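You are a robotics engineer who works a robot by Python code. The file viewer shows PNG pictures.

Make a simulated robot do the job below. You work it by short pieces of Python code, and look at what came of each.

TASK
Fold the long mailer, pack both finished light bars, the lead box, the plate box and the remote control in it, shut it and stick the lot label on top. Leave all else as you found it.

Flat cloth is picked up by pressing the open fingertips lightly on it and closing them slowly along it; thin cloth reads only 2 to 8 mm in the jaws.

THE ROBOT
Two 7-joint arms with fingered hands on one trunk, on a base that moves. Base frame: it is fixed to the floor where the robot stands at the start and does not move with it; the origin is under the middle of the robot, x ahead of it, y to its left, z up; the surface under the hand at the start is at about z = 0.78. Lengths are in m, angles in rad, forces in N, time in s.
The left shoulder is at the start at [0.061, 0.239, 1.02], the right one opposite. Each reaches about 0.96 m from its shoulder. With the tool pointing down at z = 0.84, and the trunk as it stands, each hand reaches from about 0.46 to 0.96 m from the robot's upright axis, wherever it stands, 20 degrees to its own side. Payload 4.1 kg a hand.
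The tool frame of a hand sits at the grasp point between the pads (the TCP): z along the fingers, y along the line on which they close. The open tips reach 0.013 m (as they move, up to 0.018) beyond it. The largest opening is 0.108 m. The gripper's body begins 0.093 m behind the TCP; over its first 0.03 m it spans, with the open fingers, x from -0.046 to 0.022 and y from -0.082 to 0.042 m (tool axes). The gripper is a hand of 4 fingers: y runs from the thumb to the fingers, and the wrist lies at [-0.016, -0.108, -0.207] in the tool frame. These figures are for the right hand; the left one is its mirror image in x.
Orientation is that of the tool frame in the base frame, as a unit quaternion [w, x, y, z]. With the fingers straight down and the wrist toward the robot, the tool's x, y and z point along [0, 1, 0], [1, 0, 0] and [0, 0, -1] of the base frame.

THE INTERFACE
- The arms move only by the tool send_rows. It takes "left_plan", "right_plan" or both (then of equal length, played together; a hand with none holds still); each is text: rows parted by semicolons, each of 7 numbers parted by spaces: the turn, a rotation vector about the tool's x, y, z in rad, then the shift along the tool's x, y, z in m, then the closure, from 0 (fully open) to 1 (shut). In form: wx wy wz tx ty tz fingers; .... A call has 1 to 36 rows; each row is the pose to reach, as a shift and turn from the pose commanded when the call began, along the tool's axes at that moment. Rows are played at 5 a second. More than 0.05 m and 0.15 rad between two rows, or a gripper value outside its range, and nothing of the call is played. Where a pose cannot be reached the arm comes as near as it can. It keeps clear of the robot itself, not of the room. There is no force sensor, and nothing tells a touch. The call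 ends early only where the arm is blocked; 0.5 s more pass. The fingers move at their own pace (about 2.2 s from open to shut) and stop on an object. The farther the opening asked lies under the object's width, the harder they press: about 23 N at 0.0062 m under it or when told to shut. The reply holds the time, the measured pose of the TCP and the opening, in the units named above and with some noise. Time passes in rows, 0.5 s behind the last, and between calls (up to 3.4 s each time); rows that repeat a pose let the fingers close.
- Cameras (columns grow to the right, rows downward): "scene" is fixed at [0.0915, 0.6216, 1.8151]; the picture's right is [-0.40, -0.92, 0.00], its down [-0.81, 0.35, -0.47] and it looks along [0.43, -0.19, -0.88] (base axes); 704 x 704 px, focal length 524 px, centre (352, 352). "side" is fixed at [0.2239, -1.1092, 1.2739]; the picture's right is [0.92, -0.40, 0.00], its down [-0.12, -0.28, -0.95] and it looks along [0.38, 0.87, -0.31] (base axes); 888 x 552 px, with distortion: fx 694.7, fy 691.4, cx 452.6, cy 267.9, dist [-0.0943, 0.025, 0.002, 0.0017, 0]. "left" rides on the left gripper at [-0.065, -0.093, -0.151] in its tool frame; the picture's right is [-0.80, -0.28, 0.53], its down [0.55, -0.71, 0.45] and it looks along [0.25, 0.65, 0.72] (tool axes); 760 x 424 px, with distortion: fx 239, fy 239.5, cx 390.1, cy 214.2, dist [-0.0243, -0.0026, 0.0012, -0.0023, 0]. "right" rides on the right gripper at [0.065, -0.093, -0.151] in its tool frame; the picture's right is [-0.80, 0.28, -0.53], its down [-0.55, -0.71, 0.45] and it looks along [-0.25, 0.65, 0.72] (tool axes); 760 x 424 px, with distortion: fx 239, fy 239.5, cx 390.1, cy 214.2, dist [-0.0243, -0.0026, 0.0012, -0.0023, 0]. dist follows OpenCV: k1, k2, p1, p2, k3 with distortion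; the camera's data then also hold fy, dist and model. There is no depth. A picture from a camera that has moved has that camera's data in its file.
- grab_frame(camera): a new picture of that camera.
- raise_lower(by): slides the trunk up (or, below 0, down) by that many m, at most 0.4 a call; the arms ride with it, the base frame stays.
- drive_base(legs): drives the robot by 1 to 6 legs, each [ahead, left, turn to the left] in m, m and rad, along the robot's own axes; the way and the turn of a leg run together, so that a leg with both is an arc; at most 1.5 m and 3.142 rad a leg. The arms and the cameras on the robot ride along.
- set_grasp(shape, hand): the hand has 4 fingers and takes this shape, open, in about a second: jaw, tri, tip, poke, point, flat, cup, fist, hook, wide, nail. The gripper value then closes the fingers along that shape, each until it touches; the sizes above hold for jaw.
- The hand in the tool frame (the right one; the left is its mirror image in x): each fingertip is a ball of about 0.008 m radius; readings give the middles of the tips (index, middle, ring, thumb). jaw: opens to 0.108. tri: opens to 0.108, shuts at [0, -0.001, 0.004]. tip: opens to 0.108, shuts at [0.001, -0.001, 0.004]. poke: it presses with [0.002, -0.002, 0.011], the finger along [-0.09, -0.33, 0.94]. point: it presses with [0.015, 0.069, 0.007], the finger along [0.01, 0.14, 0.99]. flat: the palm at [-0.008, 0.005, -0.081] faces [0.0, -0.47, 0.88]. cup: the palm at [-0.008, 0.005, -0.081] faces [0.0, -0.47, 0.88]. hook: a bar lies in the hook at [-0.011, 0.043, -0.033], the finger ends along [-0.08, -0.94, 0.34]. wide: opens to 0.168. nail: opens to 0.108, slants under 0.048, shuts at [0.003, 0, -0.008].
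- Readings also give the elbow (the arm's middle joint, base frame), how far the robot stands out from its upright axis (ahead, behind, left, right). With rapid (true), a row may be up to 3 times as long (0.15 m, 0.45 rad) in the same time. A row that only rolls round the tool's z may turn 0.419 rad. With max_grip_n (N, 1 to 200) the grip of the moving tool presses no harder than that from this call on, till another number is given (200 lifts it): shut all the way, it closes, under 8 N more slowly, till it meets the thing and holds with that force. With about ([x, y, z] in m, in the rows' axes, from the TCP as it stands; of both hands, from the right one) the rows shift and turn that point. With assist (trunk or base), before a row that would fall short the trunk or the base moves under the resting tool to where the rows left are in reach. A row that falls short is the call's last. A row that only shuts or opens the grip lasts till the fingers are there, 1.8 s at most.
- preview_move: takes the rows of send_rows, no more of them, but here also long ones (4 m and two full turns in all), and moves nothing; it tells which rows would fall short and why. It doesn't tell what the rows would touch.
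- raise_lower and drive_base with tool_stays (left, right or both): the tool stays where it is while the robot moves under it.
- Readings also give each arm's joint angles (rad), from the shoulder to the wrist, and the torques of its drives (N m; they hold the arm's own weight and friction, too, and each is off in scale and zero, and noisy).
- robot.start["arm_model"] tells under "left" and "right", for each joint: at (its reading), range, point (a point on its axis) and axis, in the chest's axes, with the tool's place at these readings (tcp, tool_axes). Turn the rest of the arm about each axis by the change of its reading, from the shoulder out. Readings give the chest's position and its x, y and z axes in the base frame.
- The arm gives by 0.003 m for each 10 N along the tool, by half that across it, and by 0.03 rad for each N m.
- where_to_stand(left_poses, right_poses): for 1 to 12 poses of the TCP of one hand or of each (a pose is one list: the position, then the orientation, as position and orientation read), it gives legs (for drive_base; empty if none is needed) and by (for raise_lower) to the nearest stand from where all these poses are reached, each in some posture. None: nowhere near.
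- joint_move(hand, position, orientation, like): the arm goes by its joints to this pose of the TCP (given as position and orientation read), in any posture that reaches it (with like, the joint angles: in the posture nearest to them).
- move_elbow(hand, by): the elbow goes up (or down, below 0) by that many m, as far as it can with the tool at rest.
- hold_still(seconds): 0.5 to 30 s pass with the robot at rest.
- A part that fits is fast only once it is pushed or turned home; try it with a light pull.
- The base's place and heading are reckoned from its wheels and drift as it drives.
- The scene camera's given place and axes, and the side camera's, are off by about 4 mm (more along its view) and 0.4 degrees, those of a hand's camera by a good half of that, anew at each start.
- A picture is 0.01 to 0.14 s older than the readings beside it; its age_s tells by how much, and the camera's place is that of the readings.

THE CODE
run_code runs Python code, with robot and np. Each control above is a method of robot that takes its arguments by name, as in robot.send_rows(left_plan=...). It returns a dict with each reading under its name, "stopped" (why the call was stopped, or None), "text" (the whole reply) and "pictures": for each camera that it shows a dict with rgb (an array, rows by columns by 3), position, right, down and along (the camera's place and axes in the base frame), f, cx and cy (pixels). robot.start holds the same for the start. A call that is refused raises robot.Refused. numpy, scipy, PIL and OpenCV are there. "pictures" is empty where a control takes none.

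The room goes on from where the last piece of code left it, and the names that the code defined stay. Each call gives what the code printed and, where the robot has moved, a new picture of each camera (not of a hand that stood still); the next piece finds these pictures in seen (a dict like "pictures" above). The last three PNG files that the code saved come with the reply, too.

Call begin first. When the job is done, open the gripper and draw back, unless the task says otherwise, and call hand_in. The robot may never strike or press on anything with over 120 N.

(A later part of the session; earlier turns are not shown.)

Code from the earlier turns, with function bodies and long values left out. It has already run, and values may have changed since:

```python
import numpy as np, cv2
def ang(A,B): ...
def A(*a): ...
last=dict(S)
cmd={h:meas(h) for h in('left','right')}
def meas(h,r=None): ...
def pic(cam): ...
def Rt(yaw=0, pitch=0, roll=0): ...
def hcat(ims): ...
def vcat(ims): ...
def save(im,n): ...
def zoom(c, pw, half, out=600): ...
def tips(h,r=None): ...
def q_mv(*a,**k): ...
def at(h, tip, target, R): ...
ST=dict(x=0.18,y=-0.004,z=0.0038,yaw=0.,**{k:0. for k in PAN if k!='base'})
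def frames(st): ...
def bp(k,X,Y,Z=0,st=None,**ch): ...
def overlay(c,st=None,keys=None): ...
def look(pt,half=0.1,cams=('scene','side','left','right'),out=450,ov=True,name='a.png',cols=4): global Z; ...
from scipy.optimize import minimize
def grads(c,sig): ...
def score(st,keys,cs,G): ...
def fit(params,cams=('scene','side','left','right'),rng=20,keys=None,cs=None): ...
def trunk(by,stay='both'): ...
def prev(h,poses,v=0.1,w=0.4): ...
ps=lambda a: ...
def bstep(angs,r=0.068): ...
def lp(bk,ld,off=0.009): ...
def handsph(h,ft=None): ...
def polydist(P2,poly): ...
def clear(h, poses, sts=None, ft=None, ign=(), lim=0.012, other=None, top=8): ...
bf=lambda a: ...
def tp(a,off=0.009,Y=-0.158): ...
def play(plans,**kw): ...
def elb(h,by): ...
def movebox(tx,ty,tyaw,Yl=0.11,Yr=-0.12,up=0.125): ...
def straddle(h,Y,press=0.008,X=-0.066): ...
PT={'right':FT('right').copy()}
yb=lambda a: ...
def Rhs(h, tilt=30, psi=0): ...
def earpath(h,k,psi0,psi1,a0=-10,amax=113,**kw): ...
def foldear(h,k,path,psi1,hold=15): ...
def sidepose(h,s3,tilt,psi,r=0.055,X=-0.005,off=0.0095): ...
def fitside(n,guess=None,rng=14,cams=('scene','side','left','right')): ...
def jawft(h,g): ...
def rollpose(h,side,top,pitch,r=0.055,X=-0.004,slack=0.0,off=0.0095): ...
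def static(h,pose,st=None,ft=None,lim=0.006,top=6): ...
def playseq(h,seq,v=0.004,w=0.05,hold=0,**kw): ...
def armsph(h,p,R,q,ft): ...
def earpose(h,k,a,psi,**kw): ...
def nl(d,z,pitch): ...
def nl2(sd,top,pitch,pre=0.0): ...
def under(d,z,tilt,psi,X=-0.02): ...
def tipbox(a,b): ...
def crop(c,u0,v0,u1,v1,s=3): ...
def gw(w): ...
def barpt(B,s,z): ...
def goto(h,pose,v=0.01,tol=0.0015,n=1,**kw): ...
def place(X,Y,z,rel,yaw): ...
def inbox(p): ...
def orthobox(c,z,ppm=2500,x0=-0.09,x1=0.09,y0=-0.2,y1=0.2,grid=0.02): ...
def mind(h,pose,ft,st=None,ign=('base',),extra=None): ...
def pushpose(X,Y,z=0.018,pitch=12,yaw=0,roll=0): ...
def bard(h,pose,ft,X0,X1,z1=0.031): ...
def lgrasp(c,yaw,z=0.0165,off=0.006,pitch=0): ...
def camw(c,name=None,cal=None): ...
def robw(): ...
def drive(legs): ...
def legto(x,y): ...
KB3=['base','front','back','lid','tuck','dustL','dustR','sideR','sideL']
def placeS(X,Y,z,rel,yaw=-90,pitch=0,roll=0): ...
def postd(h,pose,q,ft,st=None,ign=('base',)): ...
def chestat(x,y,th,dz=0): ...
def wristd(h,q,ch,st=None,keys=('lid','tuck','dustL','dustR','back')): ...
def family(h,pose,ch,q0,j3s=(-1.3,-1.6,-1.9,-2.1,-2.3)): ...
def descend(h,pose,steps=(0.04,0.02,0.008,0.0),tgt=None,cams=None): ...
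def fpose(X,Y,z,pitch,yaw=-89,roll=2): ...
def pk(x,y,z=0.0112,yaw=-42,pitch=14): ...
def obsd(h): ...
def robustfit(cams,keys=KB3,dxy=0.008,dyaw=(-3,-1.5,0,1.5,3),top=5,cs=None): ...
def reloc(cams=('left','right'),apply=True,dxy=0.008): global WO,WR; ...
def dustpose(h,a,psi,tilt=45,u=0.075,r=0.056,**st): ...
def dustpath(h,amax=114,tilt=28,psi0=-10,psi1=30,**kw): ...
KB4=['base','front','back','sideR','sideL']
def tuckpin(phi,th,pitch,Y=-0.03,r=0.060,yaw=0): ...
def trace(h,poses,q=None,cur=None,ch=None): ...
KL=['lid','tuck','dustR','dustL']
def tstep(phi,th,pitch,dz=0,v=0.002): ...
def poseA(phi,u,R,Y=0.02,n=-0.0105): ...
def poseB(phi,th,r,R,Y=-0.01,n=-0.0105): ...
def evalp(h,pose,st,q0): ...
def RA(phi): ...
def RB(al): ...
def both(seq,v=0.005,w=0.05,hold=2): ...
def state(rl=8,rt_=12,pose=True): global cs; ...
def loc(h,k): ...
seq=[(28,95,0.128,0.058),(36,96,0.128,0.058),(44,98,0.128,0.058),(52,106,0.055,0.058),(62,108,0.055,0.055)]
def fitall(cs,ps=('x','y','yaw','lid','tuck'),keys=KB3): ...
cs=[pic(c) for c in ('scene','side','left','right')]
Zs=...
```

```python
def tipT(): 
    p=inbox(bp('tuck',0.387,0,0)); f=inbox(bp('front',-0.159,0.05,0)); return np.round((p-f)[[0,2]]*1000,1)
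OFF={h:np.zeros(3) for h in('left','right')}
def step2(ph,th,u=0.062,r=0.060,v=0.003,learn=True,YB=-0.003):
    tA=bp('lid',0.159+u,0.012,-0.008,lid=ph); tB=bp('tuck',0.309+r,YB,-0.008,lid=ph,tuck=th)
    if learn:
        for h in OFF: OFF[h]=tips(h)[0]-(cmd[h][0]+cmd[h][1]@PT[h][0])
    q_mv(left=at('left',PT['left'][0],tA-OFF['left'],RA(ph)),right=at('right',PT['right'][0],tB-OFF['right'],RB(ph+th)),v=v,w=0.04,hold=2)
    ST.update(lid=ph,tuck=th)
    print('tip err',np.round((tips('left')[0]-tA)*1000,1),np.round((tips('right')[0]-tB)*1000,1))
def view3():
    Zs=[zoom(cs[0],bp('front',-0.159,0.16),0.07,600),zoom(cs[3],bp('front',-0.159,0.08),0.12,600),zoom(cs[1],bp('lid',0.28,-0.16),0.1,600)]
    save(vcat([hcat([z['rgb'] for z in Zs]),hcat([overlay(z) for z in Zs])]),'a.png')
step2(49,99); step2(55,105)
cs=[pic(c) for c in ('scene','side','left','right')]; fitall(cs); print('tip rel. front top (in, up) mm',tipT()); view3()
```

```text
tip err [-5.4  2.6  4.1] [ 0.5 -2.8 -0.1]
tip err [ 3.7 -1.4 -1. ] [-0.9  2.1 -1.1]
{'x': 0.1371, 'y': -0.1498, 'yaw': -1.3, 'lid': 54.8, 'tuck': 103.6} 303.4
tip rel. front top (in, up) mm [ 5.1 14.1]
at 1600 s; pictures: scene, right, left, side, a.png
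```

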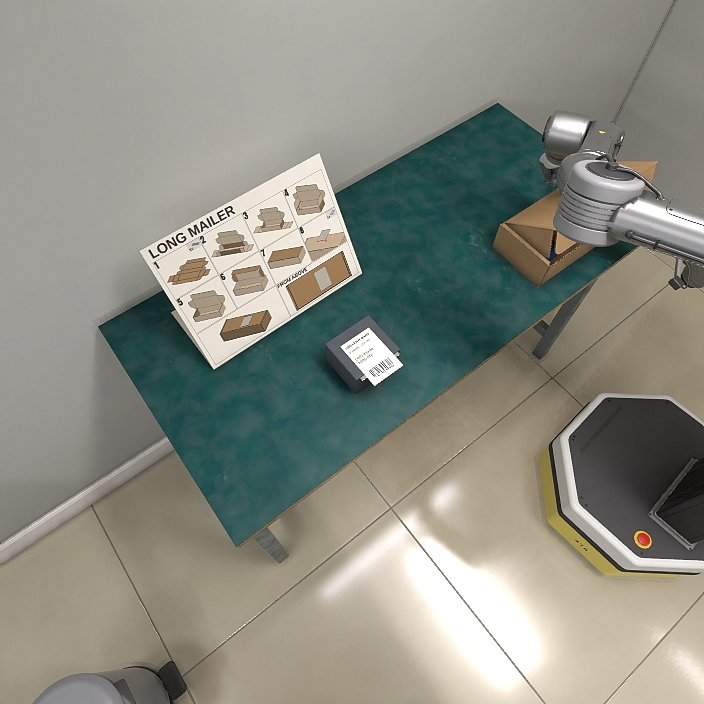

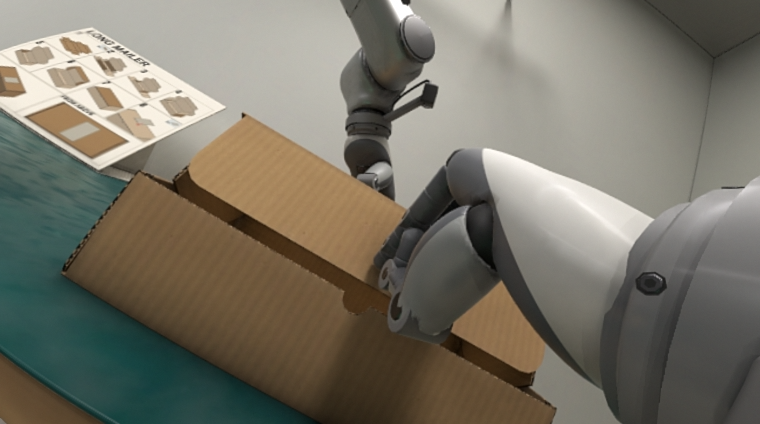

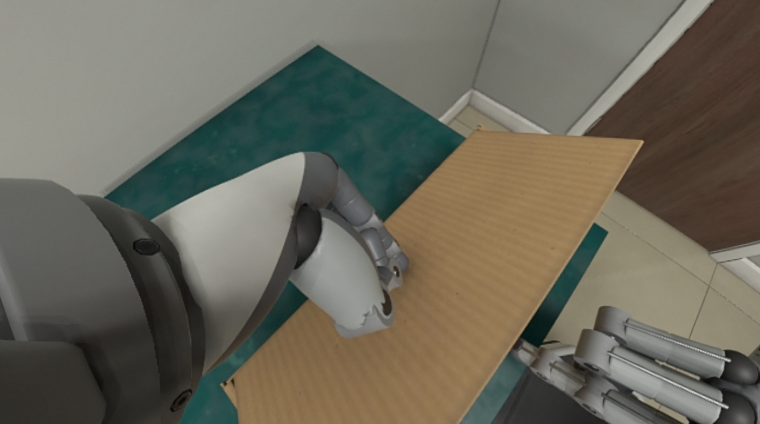

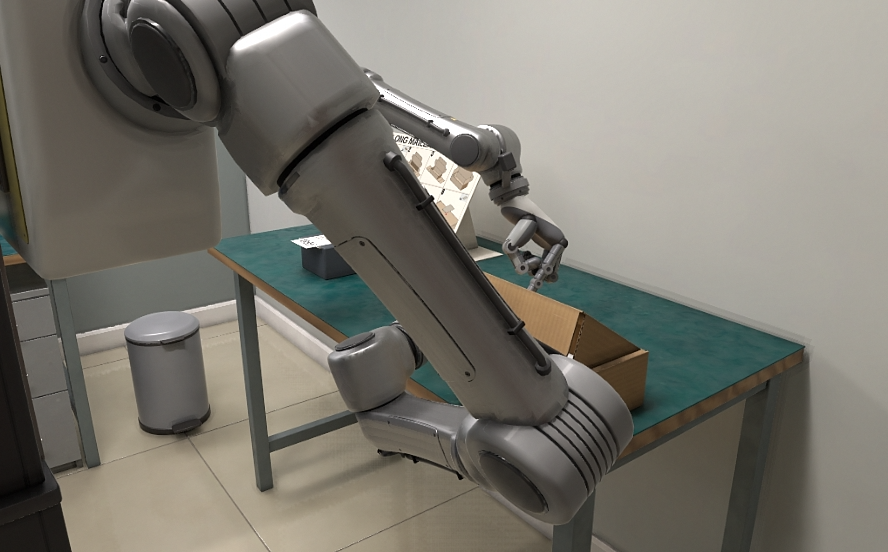

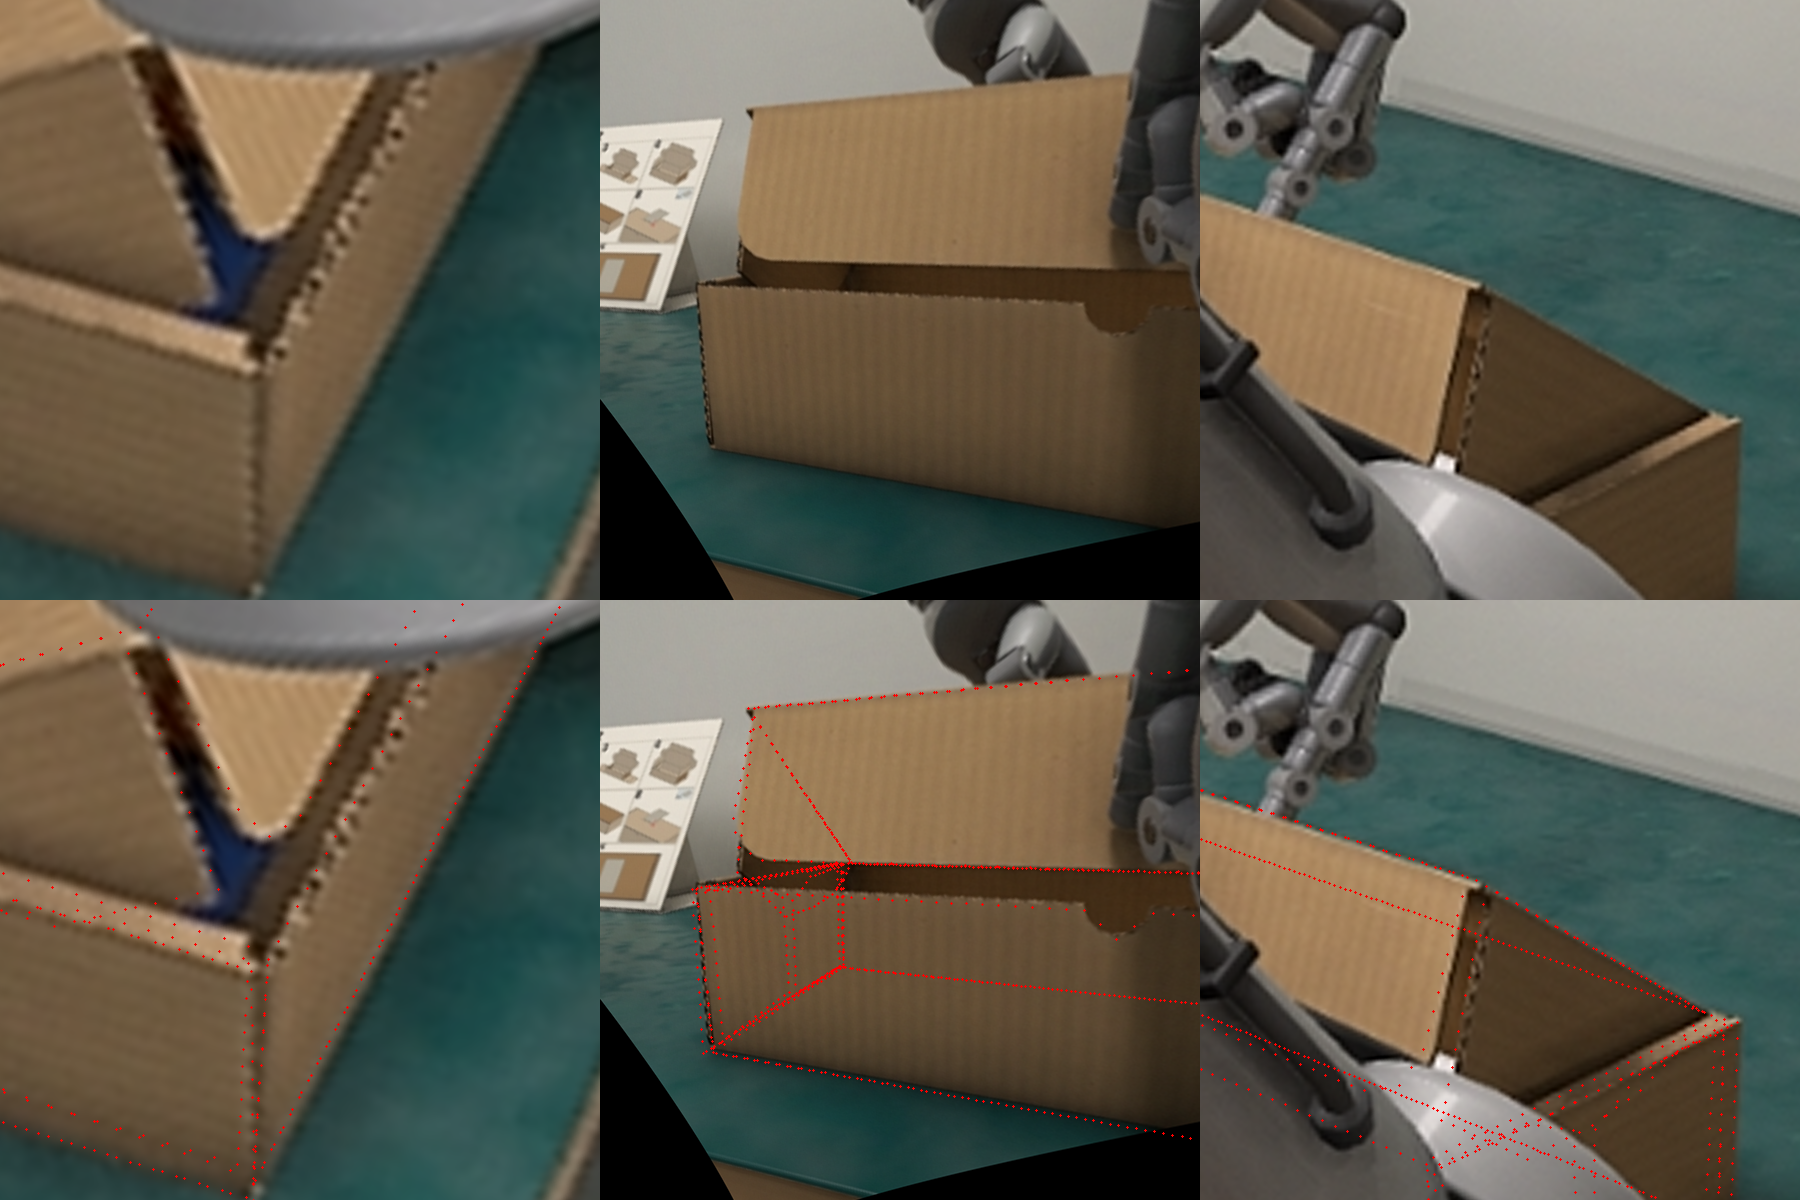

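```python
ST.update(x=0.1382,y=-0.149,yaw=-1.25)
step2(60,105.5,learn=False,v=0.002); step2(64,105,learn=False,r=0.058,v=0.002)
cs=[pic(c) for c in ('scene','side','left','right')]; fitall(cs); print('tip rel. front top (in, up) mm',tipT()); view3()
for h in('left','right'): print(h,'err',np.round((meas(h)[0]-cmd[h][0])*1000,1),round(ang(meas(h)[1],cmd[h][1]),3),'tip defl',np.round((np.array(last[h+'_fingertips'][0])-PT[h][0])*1000,1))
```

```text
tip err [ 4.4 -1.7 -1.7] [1.8 0.3 0.1]
tip err [-1.  -0.1  2.2] [ 1.5 -0.6 -0.6]
{'x': 0.138, 'y': -0.1494, 'yaw': -1.1, 'lid': 64.6, 'tuck': 103.5} 249.9
tip rel. front top (in, up) mm [  4.8 -11.8]
left err [ 1.6 -2.3  0.8] 0.005 tip defl [-1.1 -6.7 -2.9]
right err [-0.6  0.4  0.9] 0.005 tip defl [-1.5  2.1  2. ]
at 1604 s; pictures: scene, right, left, side, a.png
```

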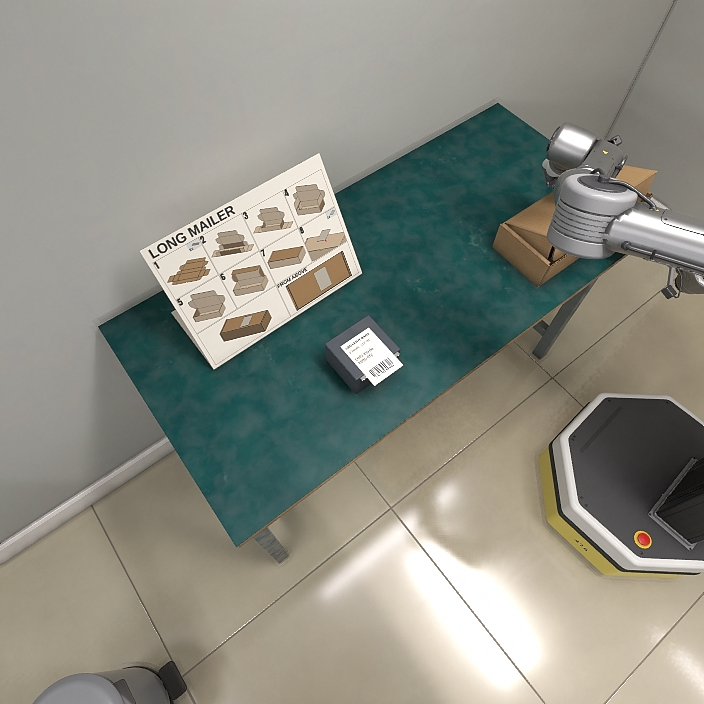

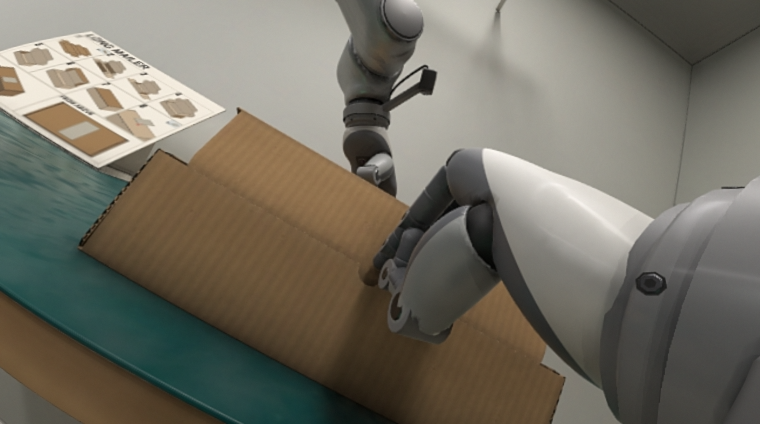

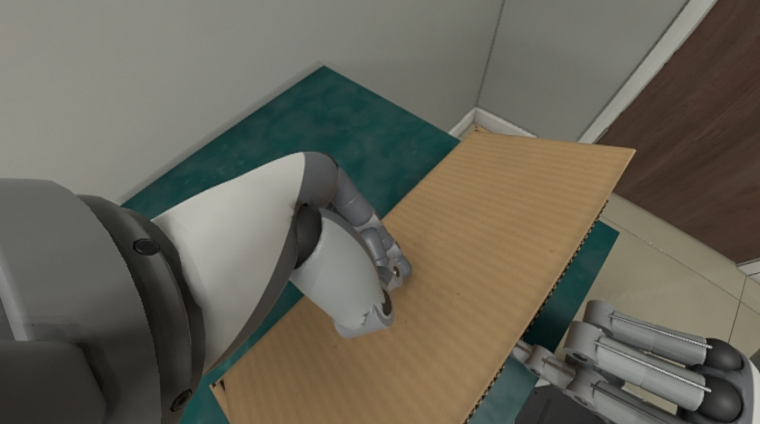

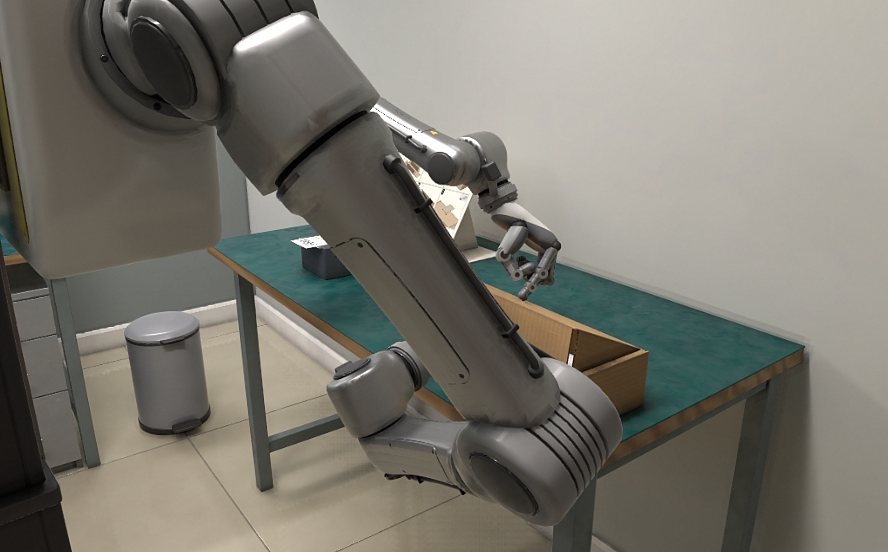

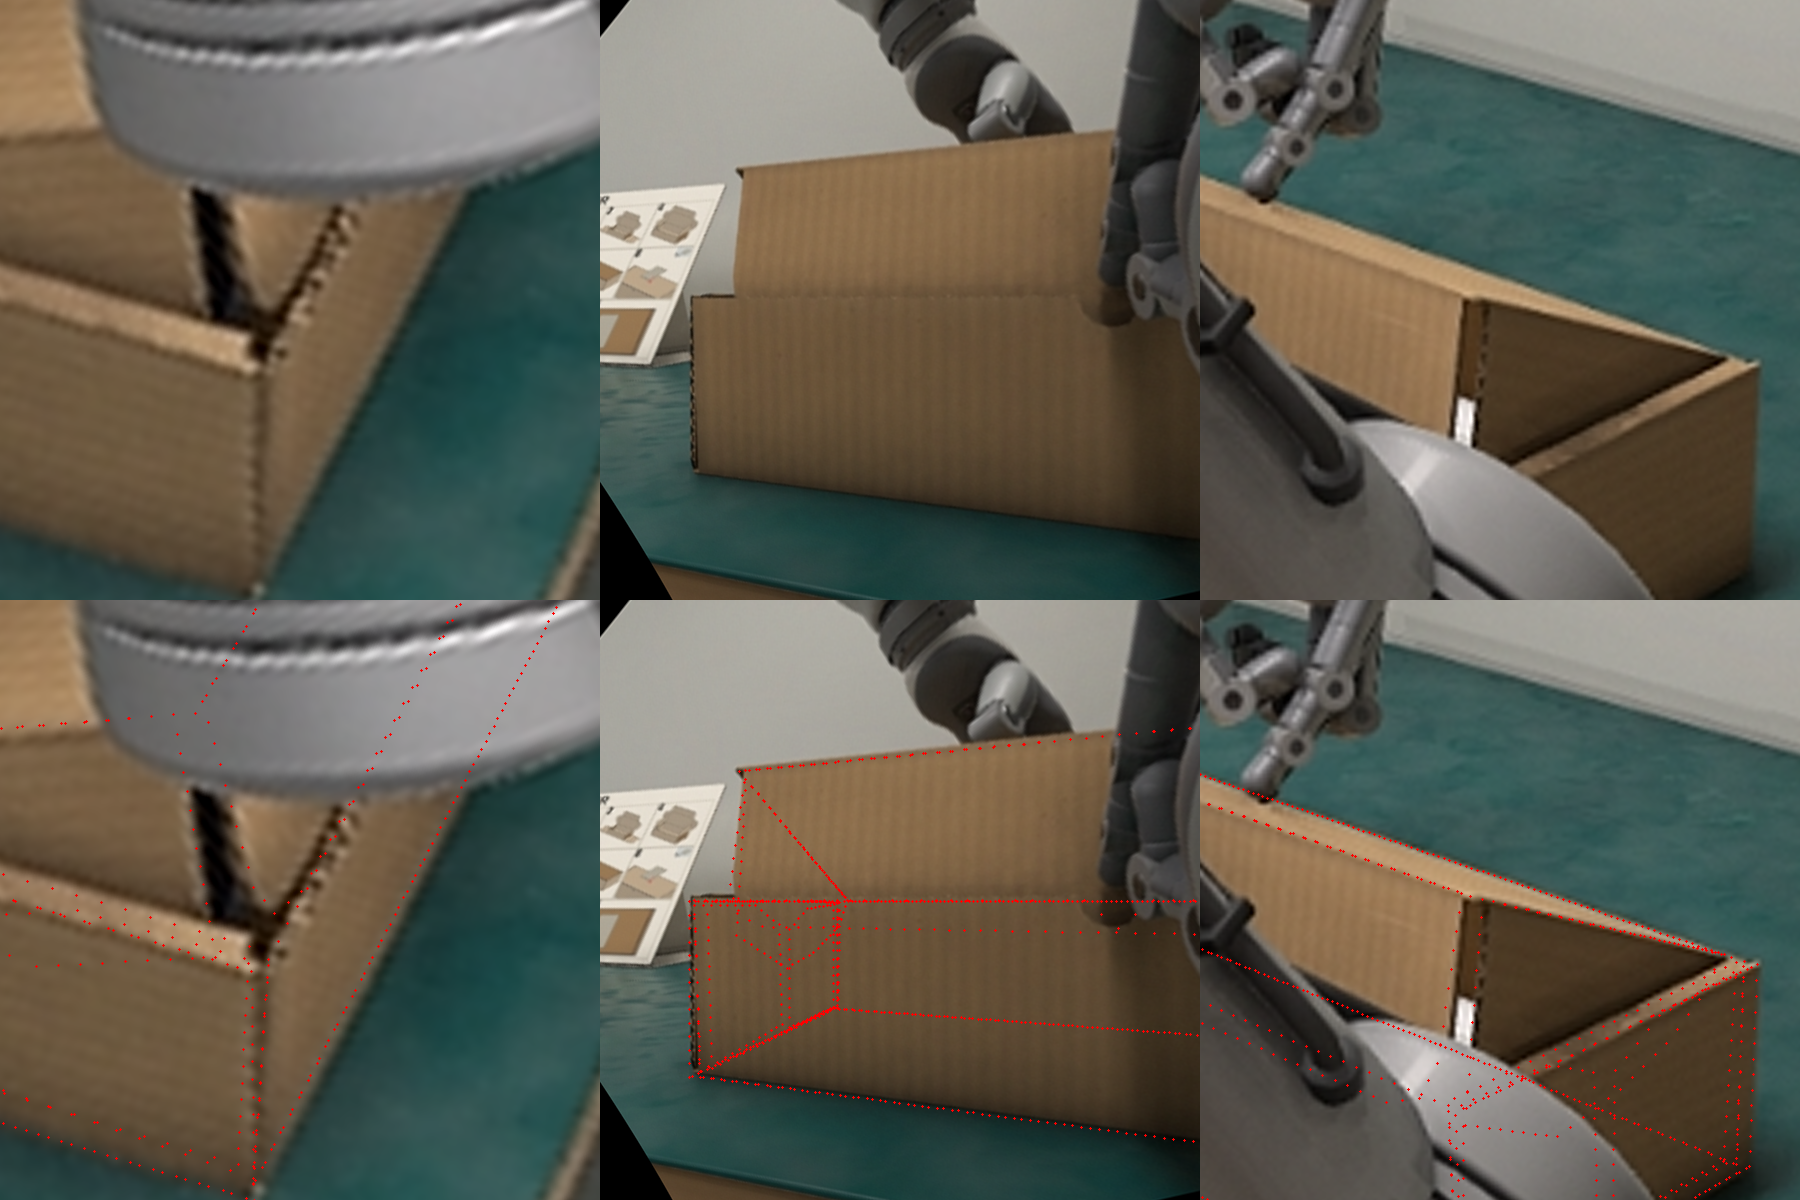

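```python
step2(66,104.5,learn=False,r=0.058,v=0.002)
p,R=cmd['right']
q_mv(right=(p+[-0.018,0,0.003],R),v=0.002,hold=2)
cs=[pic(c) for c in ('scene','side','left','right')]; ST.update(tuck=101); fitall(cs); print('tip rel. front top (in, up) mm',tipT()); view3()
for h in('left','right'): print(h,'err',np.round((meas(h)[0]-cmd[h][0])*1000,1),round(ang(meas(h)[1],cmd[h][1]),3),'tip defl',np.round((np.array(last[h+'_fingertips'][0])-PT[h][0])*1000,1))
```

```text
tip err [-1.7  1.4  3. ] [ 1.  -0.8 -0.7]
{'x': 0.1378, 'y': -0.1497, 'yaw': -1.2, 'lid': 66.7, 'tuck': 102.9} 264.2
tip rel. front top (in, up) mm [  4.4 -17.3]
left err [-0.1 -0.2  2. ] 0.001 tip defl [-1.8 -7.6 -2.9]
right err [0.8 2.1 1.1] 0.004 tip defl [ 0.3  0.3 -0.5]
at 1608 s; pictures: scene, right, side, a.png
```

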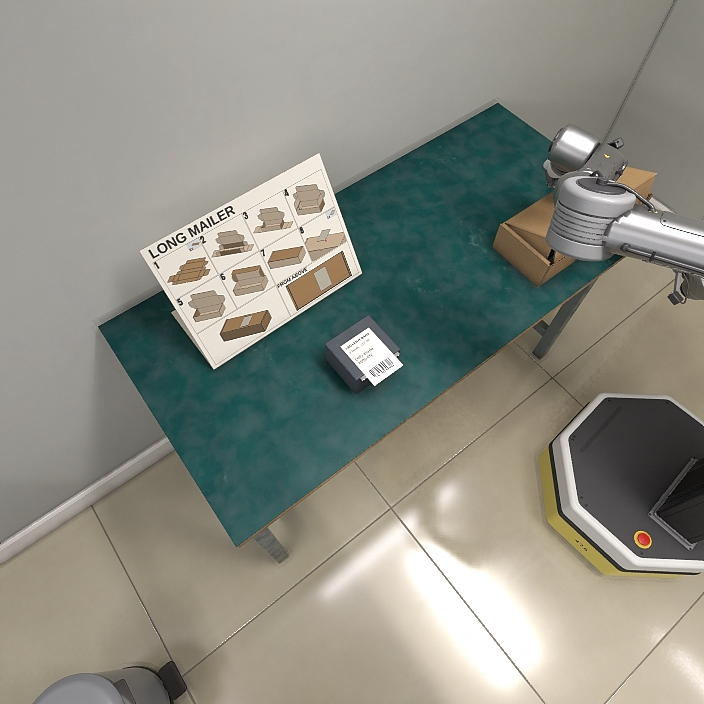

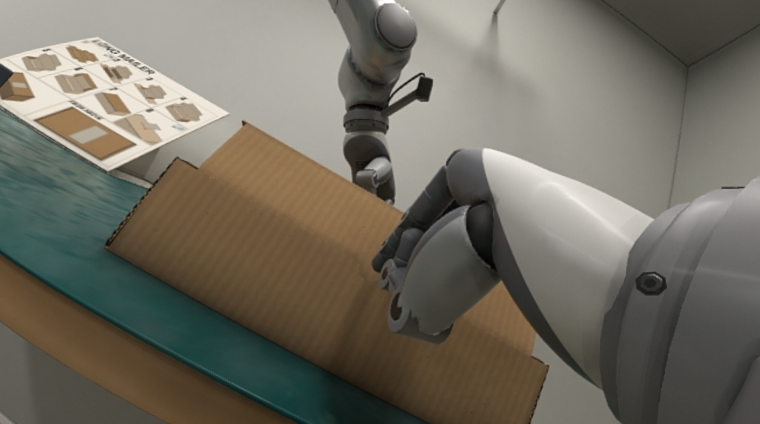

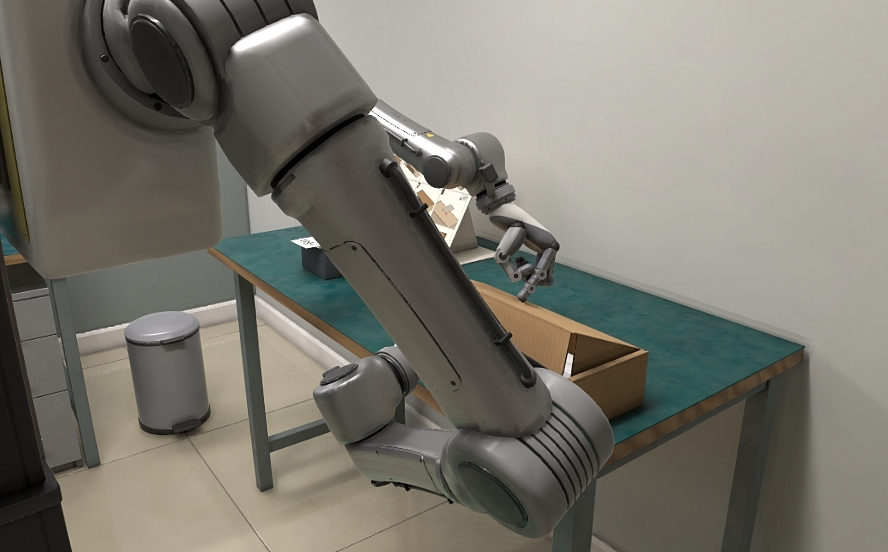

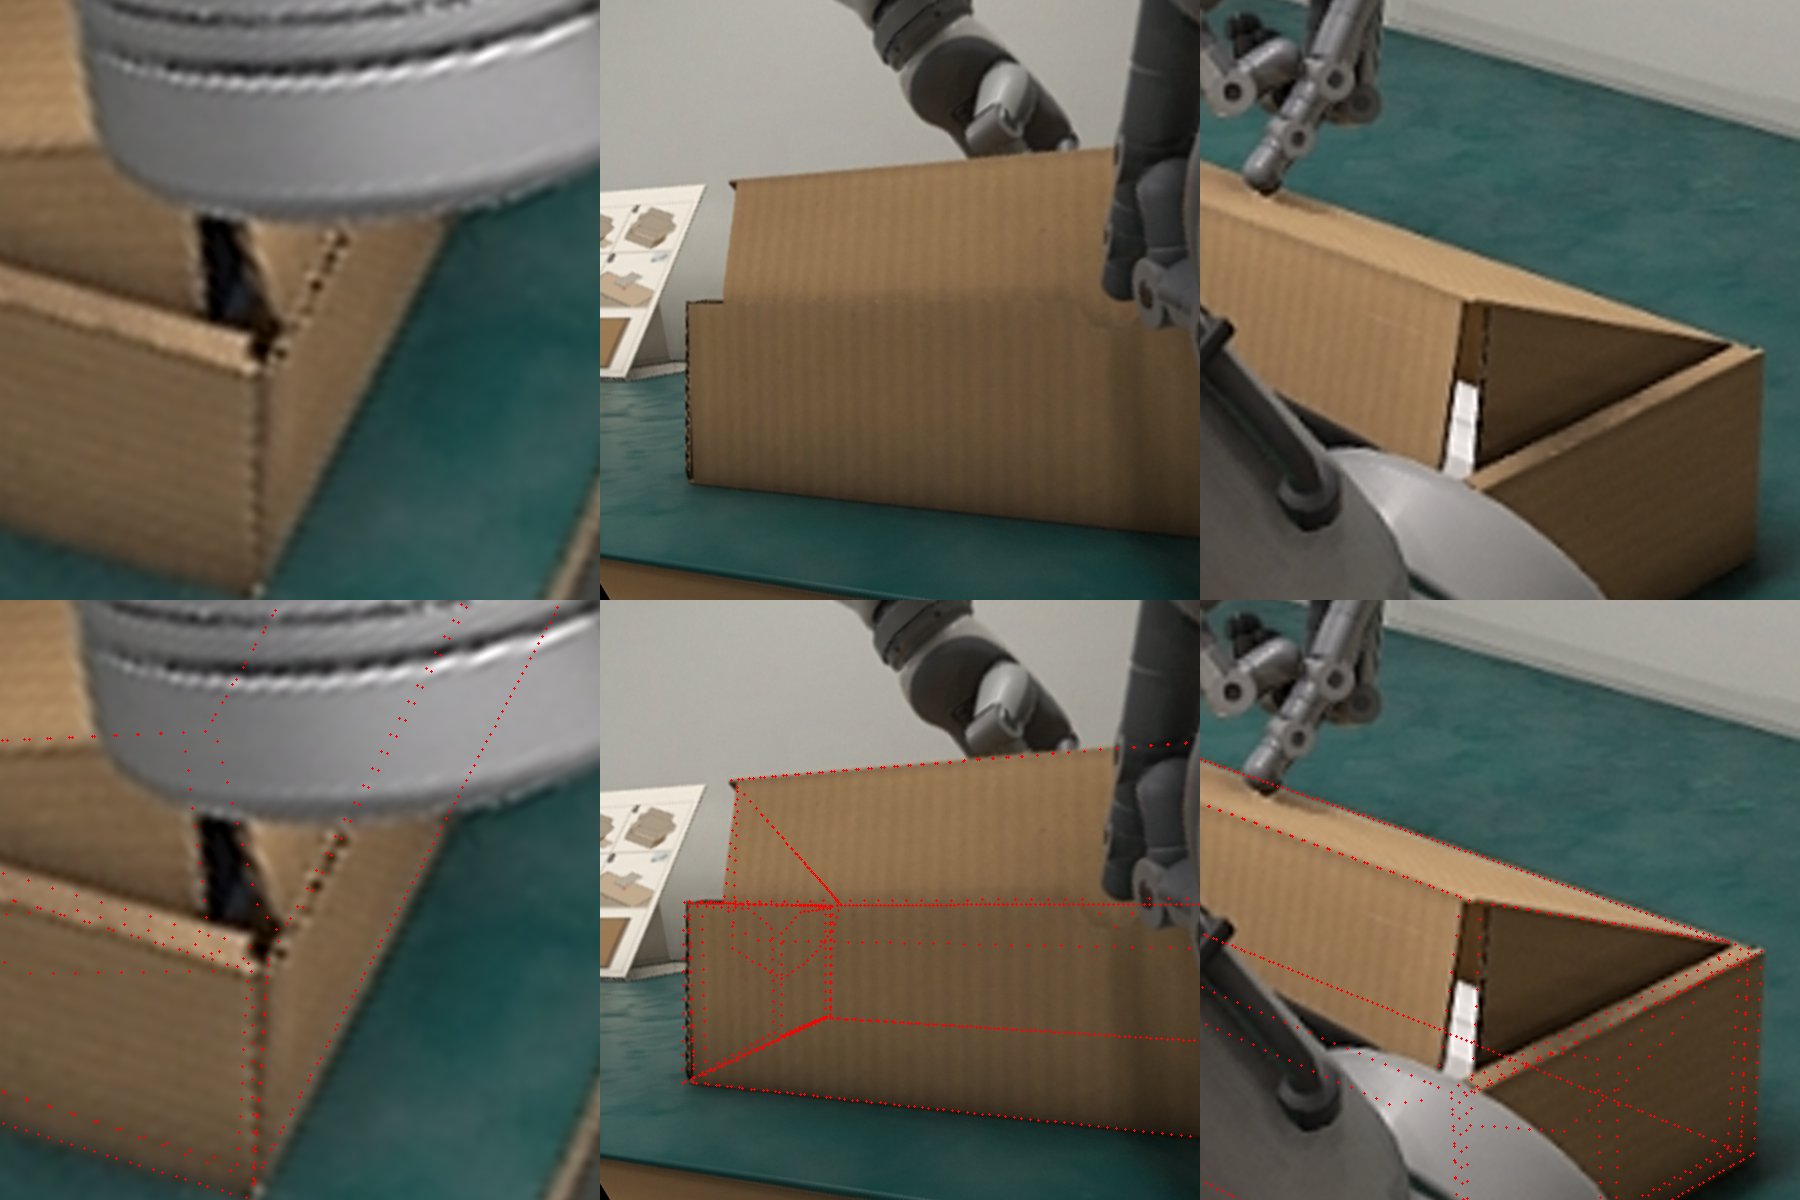

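```python
ST.update(x=0.138,y=-0.1494,yaw=-1.2)
def poseC(phi,u=0.132,Y=-0.02,n=-0.0085,R=None): return at('right',PT['right'][0],bp('lid',0.159+u,Y,n,lid=phi),Rt(8,np.interp(phi,[66,90],[14,18]),3) if R is None else R)
p,R=cmd['right']
c1=(p+[-0.005,-0.012,0.075],Rt(8,35,3)); c2=poseC(66.7,n=-0.03); c3=poseC(67)
clear('right',[c1,c2,c3],ft=PT['right'],lim=0.04); trace('right',[c1,c2,c3,poseC(80),poseC(91)])
q_mv(right=[c1,c2],v=0.012,w=0.08); q_mv(right=[c3,poseC(70)],v=0.004,hold=1)
ST['lid']=70
p,R=cmd['left']
q_mv(left=(p+[0.012,0.02,0.04],R),v=0.008,hold=1)
q_mv(right=[poseC(76),poseC(82)],v=0.004,hold=2)
cs=[pic(c) for c in ('scene','side','left','right')]; ST.update(lid=81,tuck=95); fitall(cs,ps=('x','y','yaw','lid'),keys=KB4+['lid']); view3()
print(loc('right','lid'))
for h in('right',): print(h,'err',np.round((meas(h)[0]-cmd[h][0])*1000,1),round(ang(meas(h)[1],cmd[h][1]),3),'tip defl',np.round((np.array(last[h+'_fingertips'][0])-PT[h][0])*1000,1),last['right_joint torques'])
```

```text
right margin 0.27 | index_tip-lid -2@2; index-lid 6@2; index_tip-tuck 11@1; index-tuck 16@2; index_tip-front 16@0; index-front 24@0; middle-lid 26@2; ring-lid 26@2
[ 0.034 -0.167  0.168] [ 0.43  0.64 -1.34  2.23 -0.71 -1.47  1.5 ] 0.0 0.0 0.28
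[ 0.104 -0.173  0.169] [ 0.62  0.65 -1.13  2.21 -0.03 -1.51  1.36] 0.0 0.0 0.31
[ 0.095 -0.173  0.148] [ 0.58  0.65 -1.16  2.19 -0.08 -1.48  1.38] 0.0 0.0 0.33
[ 0.084 -0.172  0.12 ] [ 0.52  0.64 -1.21  2.14 -0.2  -1.41  1.42] 0.0 0.0 0.37
[ 0.081 -0.172  0.095] [ 0.48  0.63 -1.23  2.08 -0.29 -1.35  1.45] 0.0 0.0 0.43
{'x': 0.1383, 'y': -0.1476, 'yaw': -1.4, 'lid': 80.5} 195.0
[ 0.2904 -0.0206 -0.0062]
right err [0.4 2.5 1.5] 0.008 tip defl [-1.3  0.5  0.6] [10.88, 3.59, 5.39, 5.65, -1.65, -0.07, -0.09]
at 1617 s; pictures: scene, right, left, side, a.png
```

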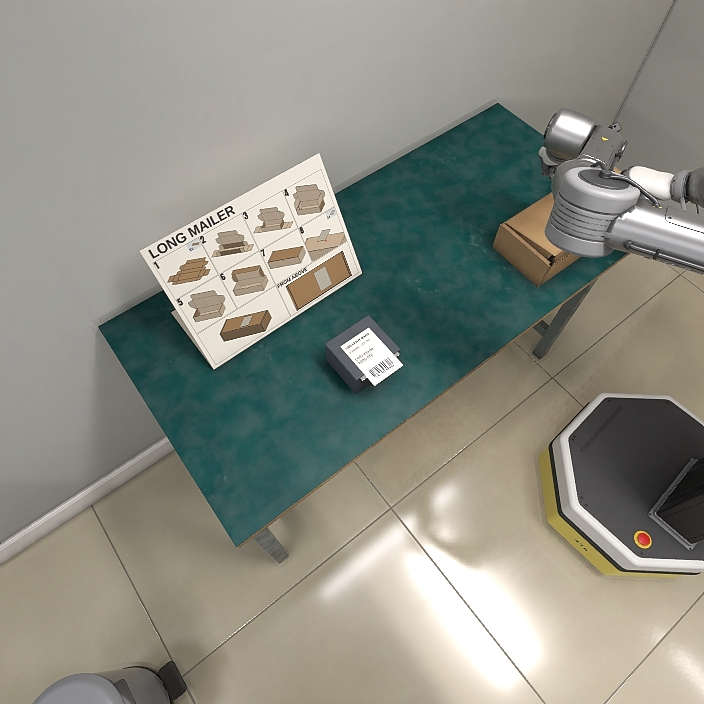

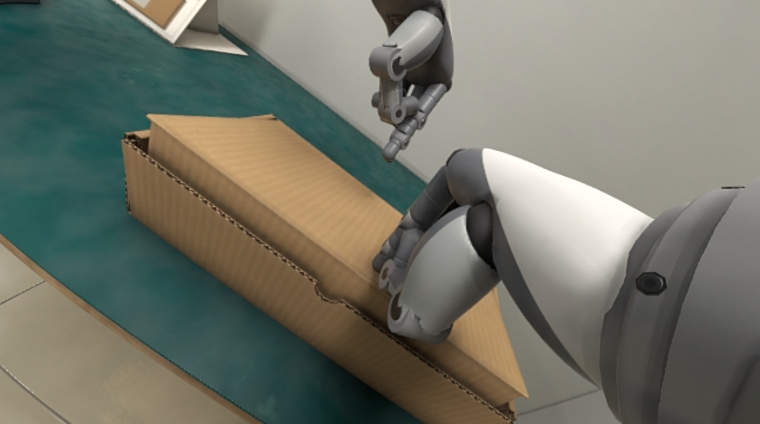

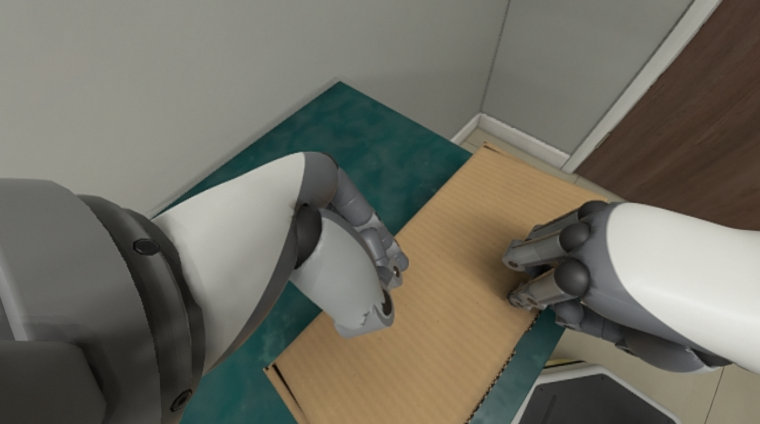

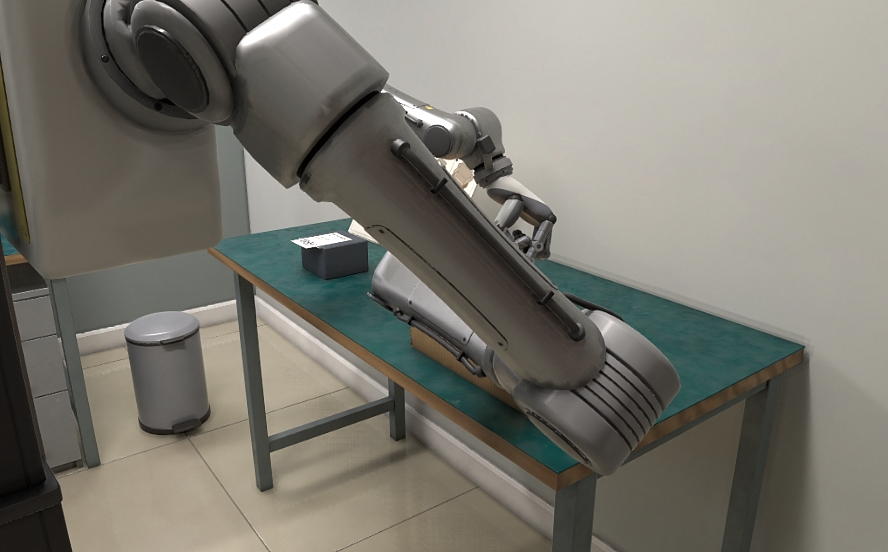

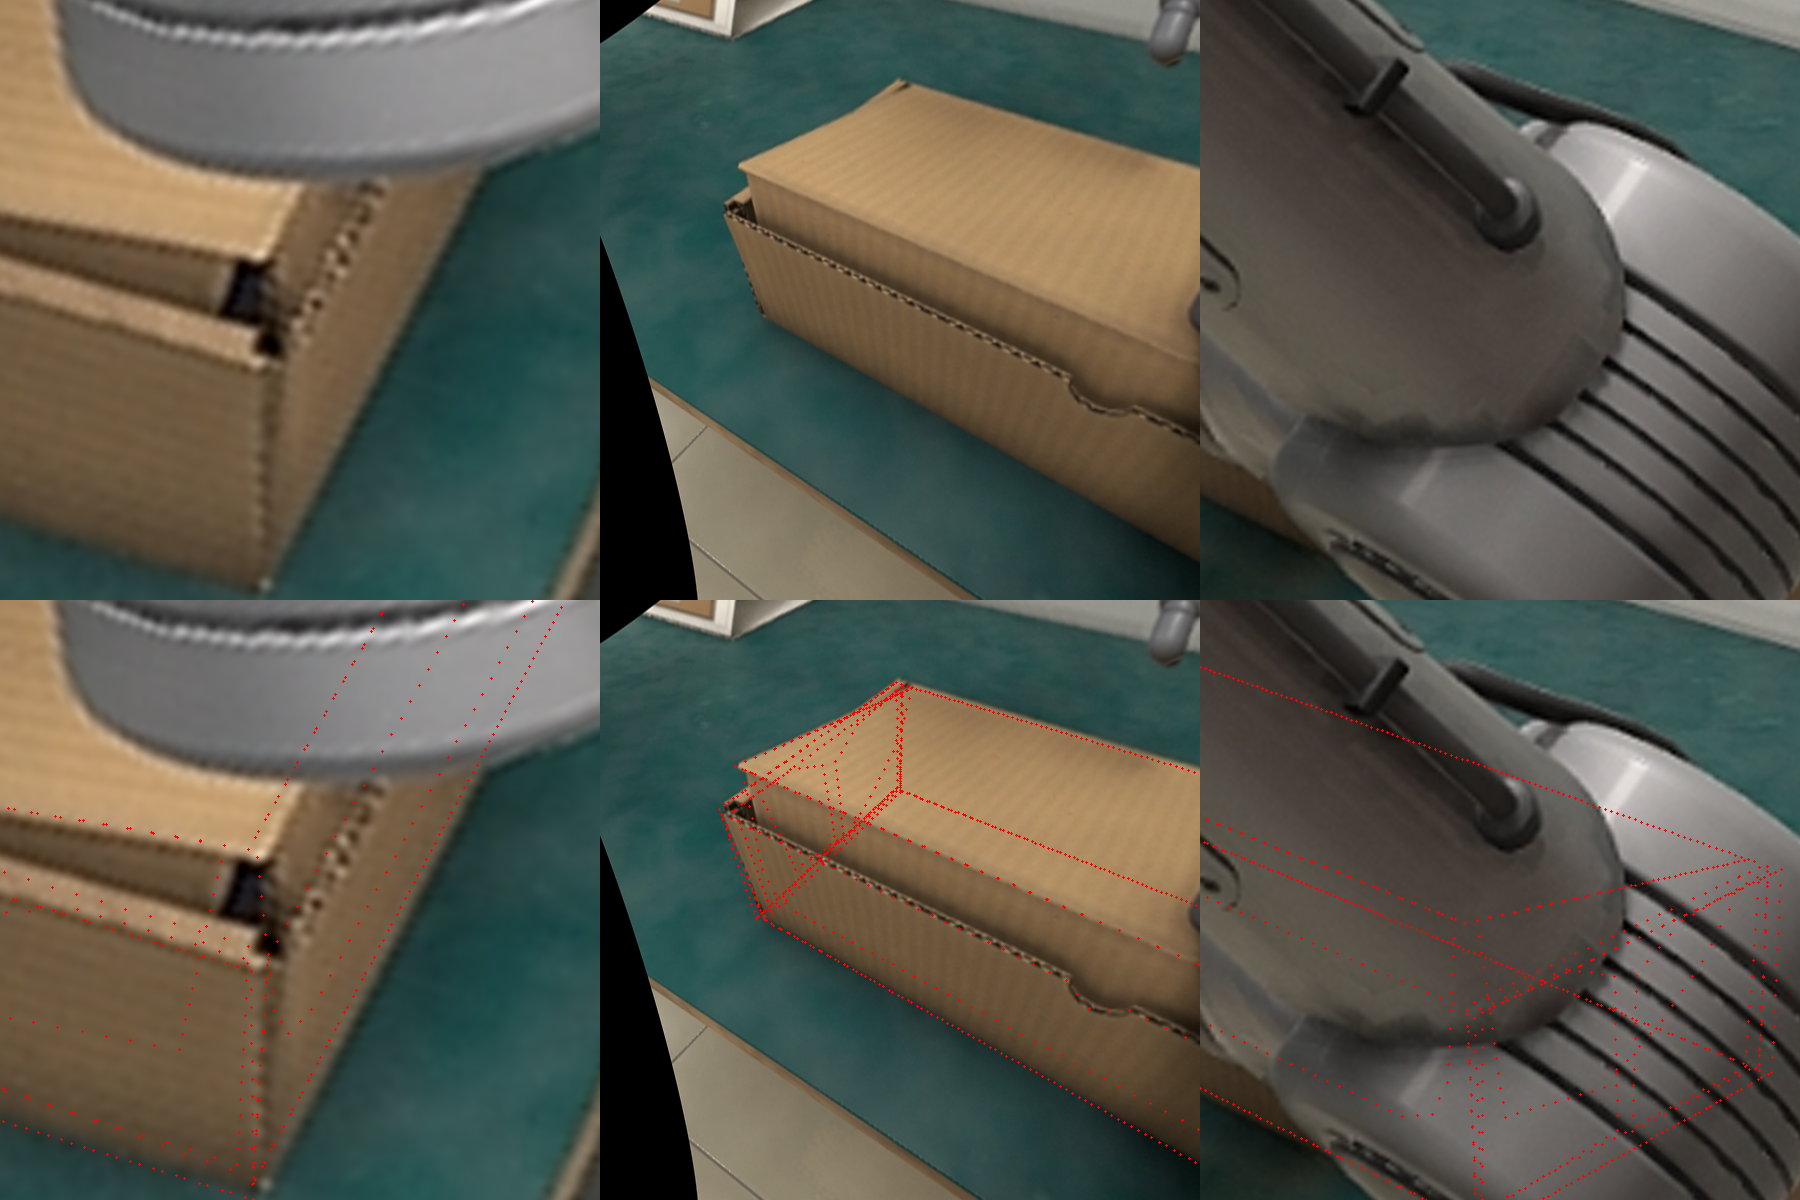

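```python
ST.update(x=0.138,y=-0.149,yaw=-1.2)
p,R=cmd['left']
lw1=(p+[0,0.10,0.03],Rt(-20,0,-20)); lw2=(A(0.10,0.17,0.14),Rt(-10,10,-20))
clear('left',[lw1,lw2],ft=PT['left'],lim=0.03)
q_mv(left=[lw1,lw2],v=0.025,w=0.1)
for ph in (86,89,91,92.5):
    q_mv(right=poseC(ph),v=0.003,hold=2); h='right'
    e=meas(h)[0]-cmd[h][0]
    print(ph,'tip z',round(tips(h)[0][2],4),'err',np.round(e*1000,1),round(ang(meas(h)[1],cmd[h][1]),3),'defl',np.round((np.array(last[h+'_fingertips'][0])-PT[h][0])*1000,1),last['right_joint torques'])
    if e[2]>0.0055: break
cs=[pic(c) for c in ('scene','side','left','right')]; ST.update(lid=90,tuck=90); fitall(cs,ps=('x','y','yaw','lid'),keys=KB4+['lid'])
def view4(ov=True):
    Zs=[zoom(cs[0],bp('front',-0.159,0.16),0.07,600),zoom(cs[3],bp('front',-0.159,0.08),0.12,600),zoom(cs[2],bp('front',-0.159,0.14),0.08,600)]
    save(vcat([hcat([z['rgb'] for z in Zs]),hcat([overlay(z) for z in Zs])]) if ov else hcat([z['rgb'] for z in Zs]),'a.png')
view4()
```

```text
left margin 0.49 | clear
86 tip z 0.1047 err [-0.9  3.7  0.8] 0.002 defl [-1.9  2.6  1.3] [10.54, 2.47, 5.87, 6.35, -1.59, 0.3, -0.1]
89 tip z 0.0981 err [-0.5  4.3  1. ] 0.003 defl [-1.9  2.6  1.3] [10.69, 3.01, 6.35, 5.98, -1.53, 0.07, -0.05]
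91 tip z 0.0946 err [1.  2.4 2.1] 0.004 defl [-1.9  2.6  1.3] [10.0, 3.6, 6.78, 5.36, -1.76, -0.09, -0.05]
92.5 tip z 0.0924 err [-1.2  1.   3.4] 0.004 defl [-1.9  2.6  1.3] [9.66, 2.67, 6.51, 5.36, -1.88, -0.27, -0.23]
{'x': 0.1387, 'y': -0.1487, 'yaw': -1.7, 'lid': 91.7} 268.4
at 1626 s; pictures: scene, right, left, side, a.png
```

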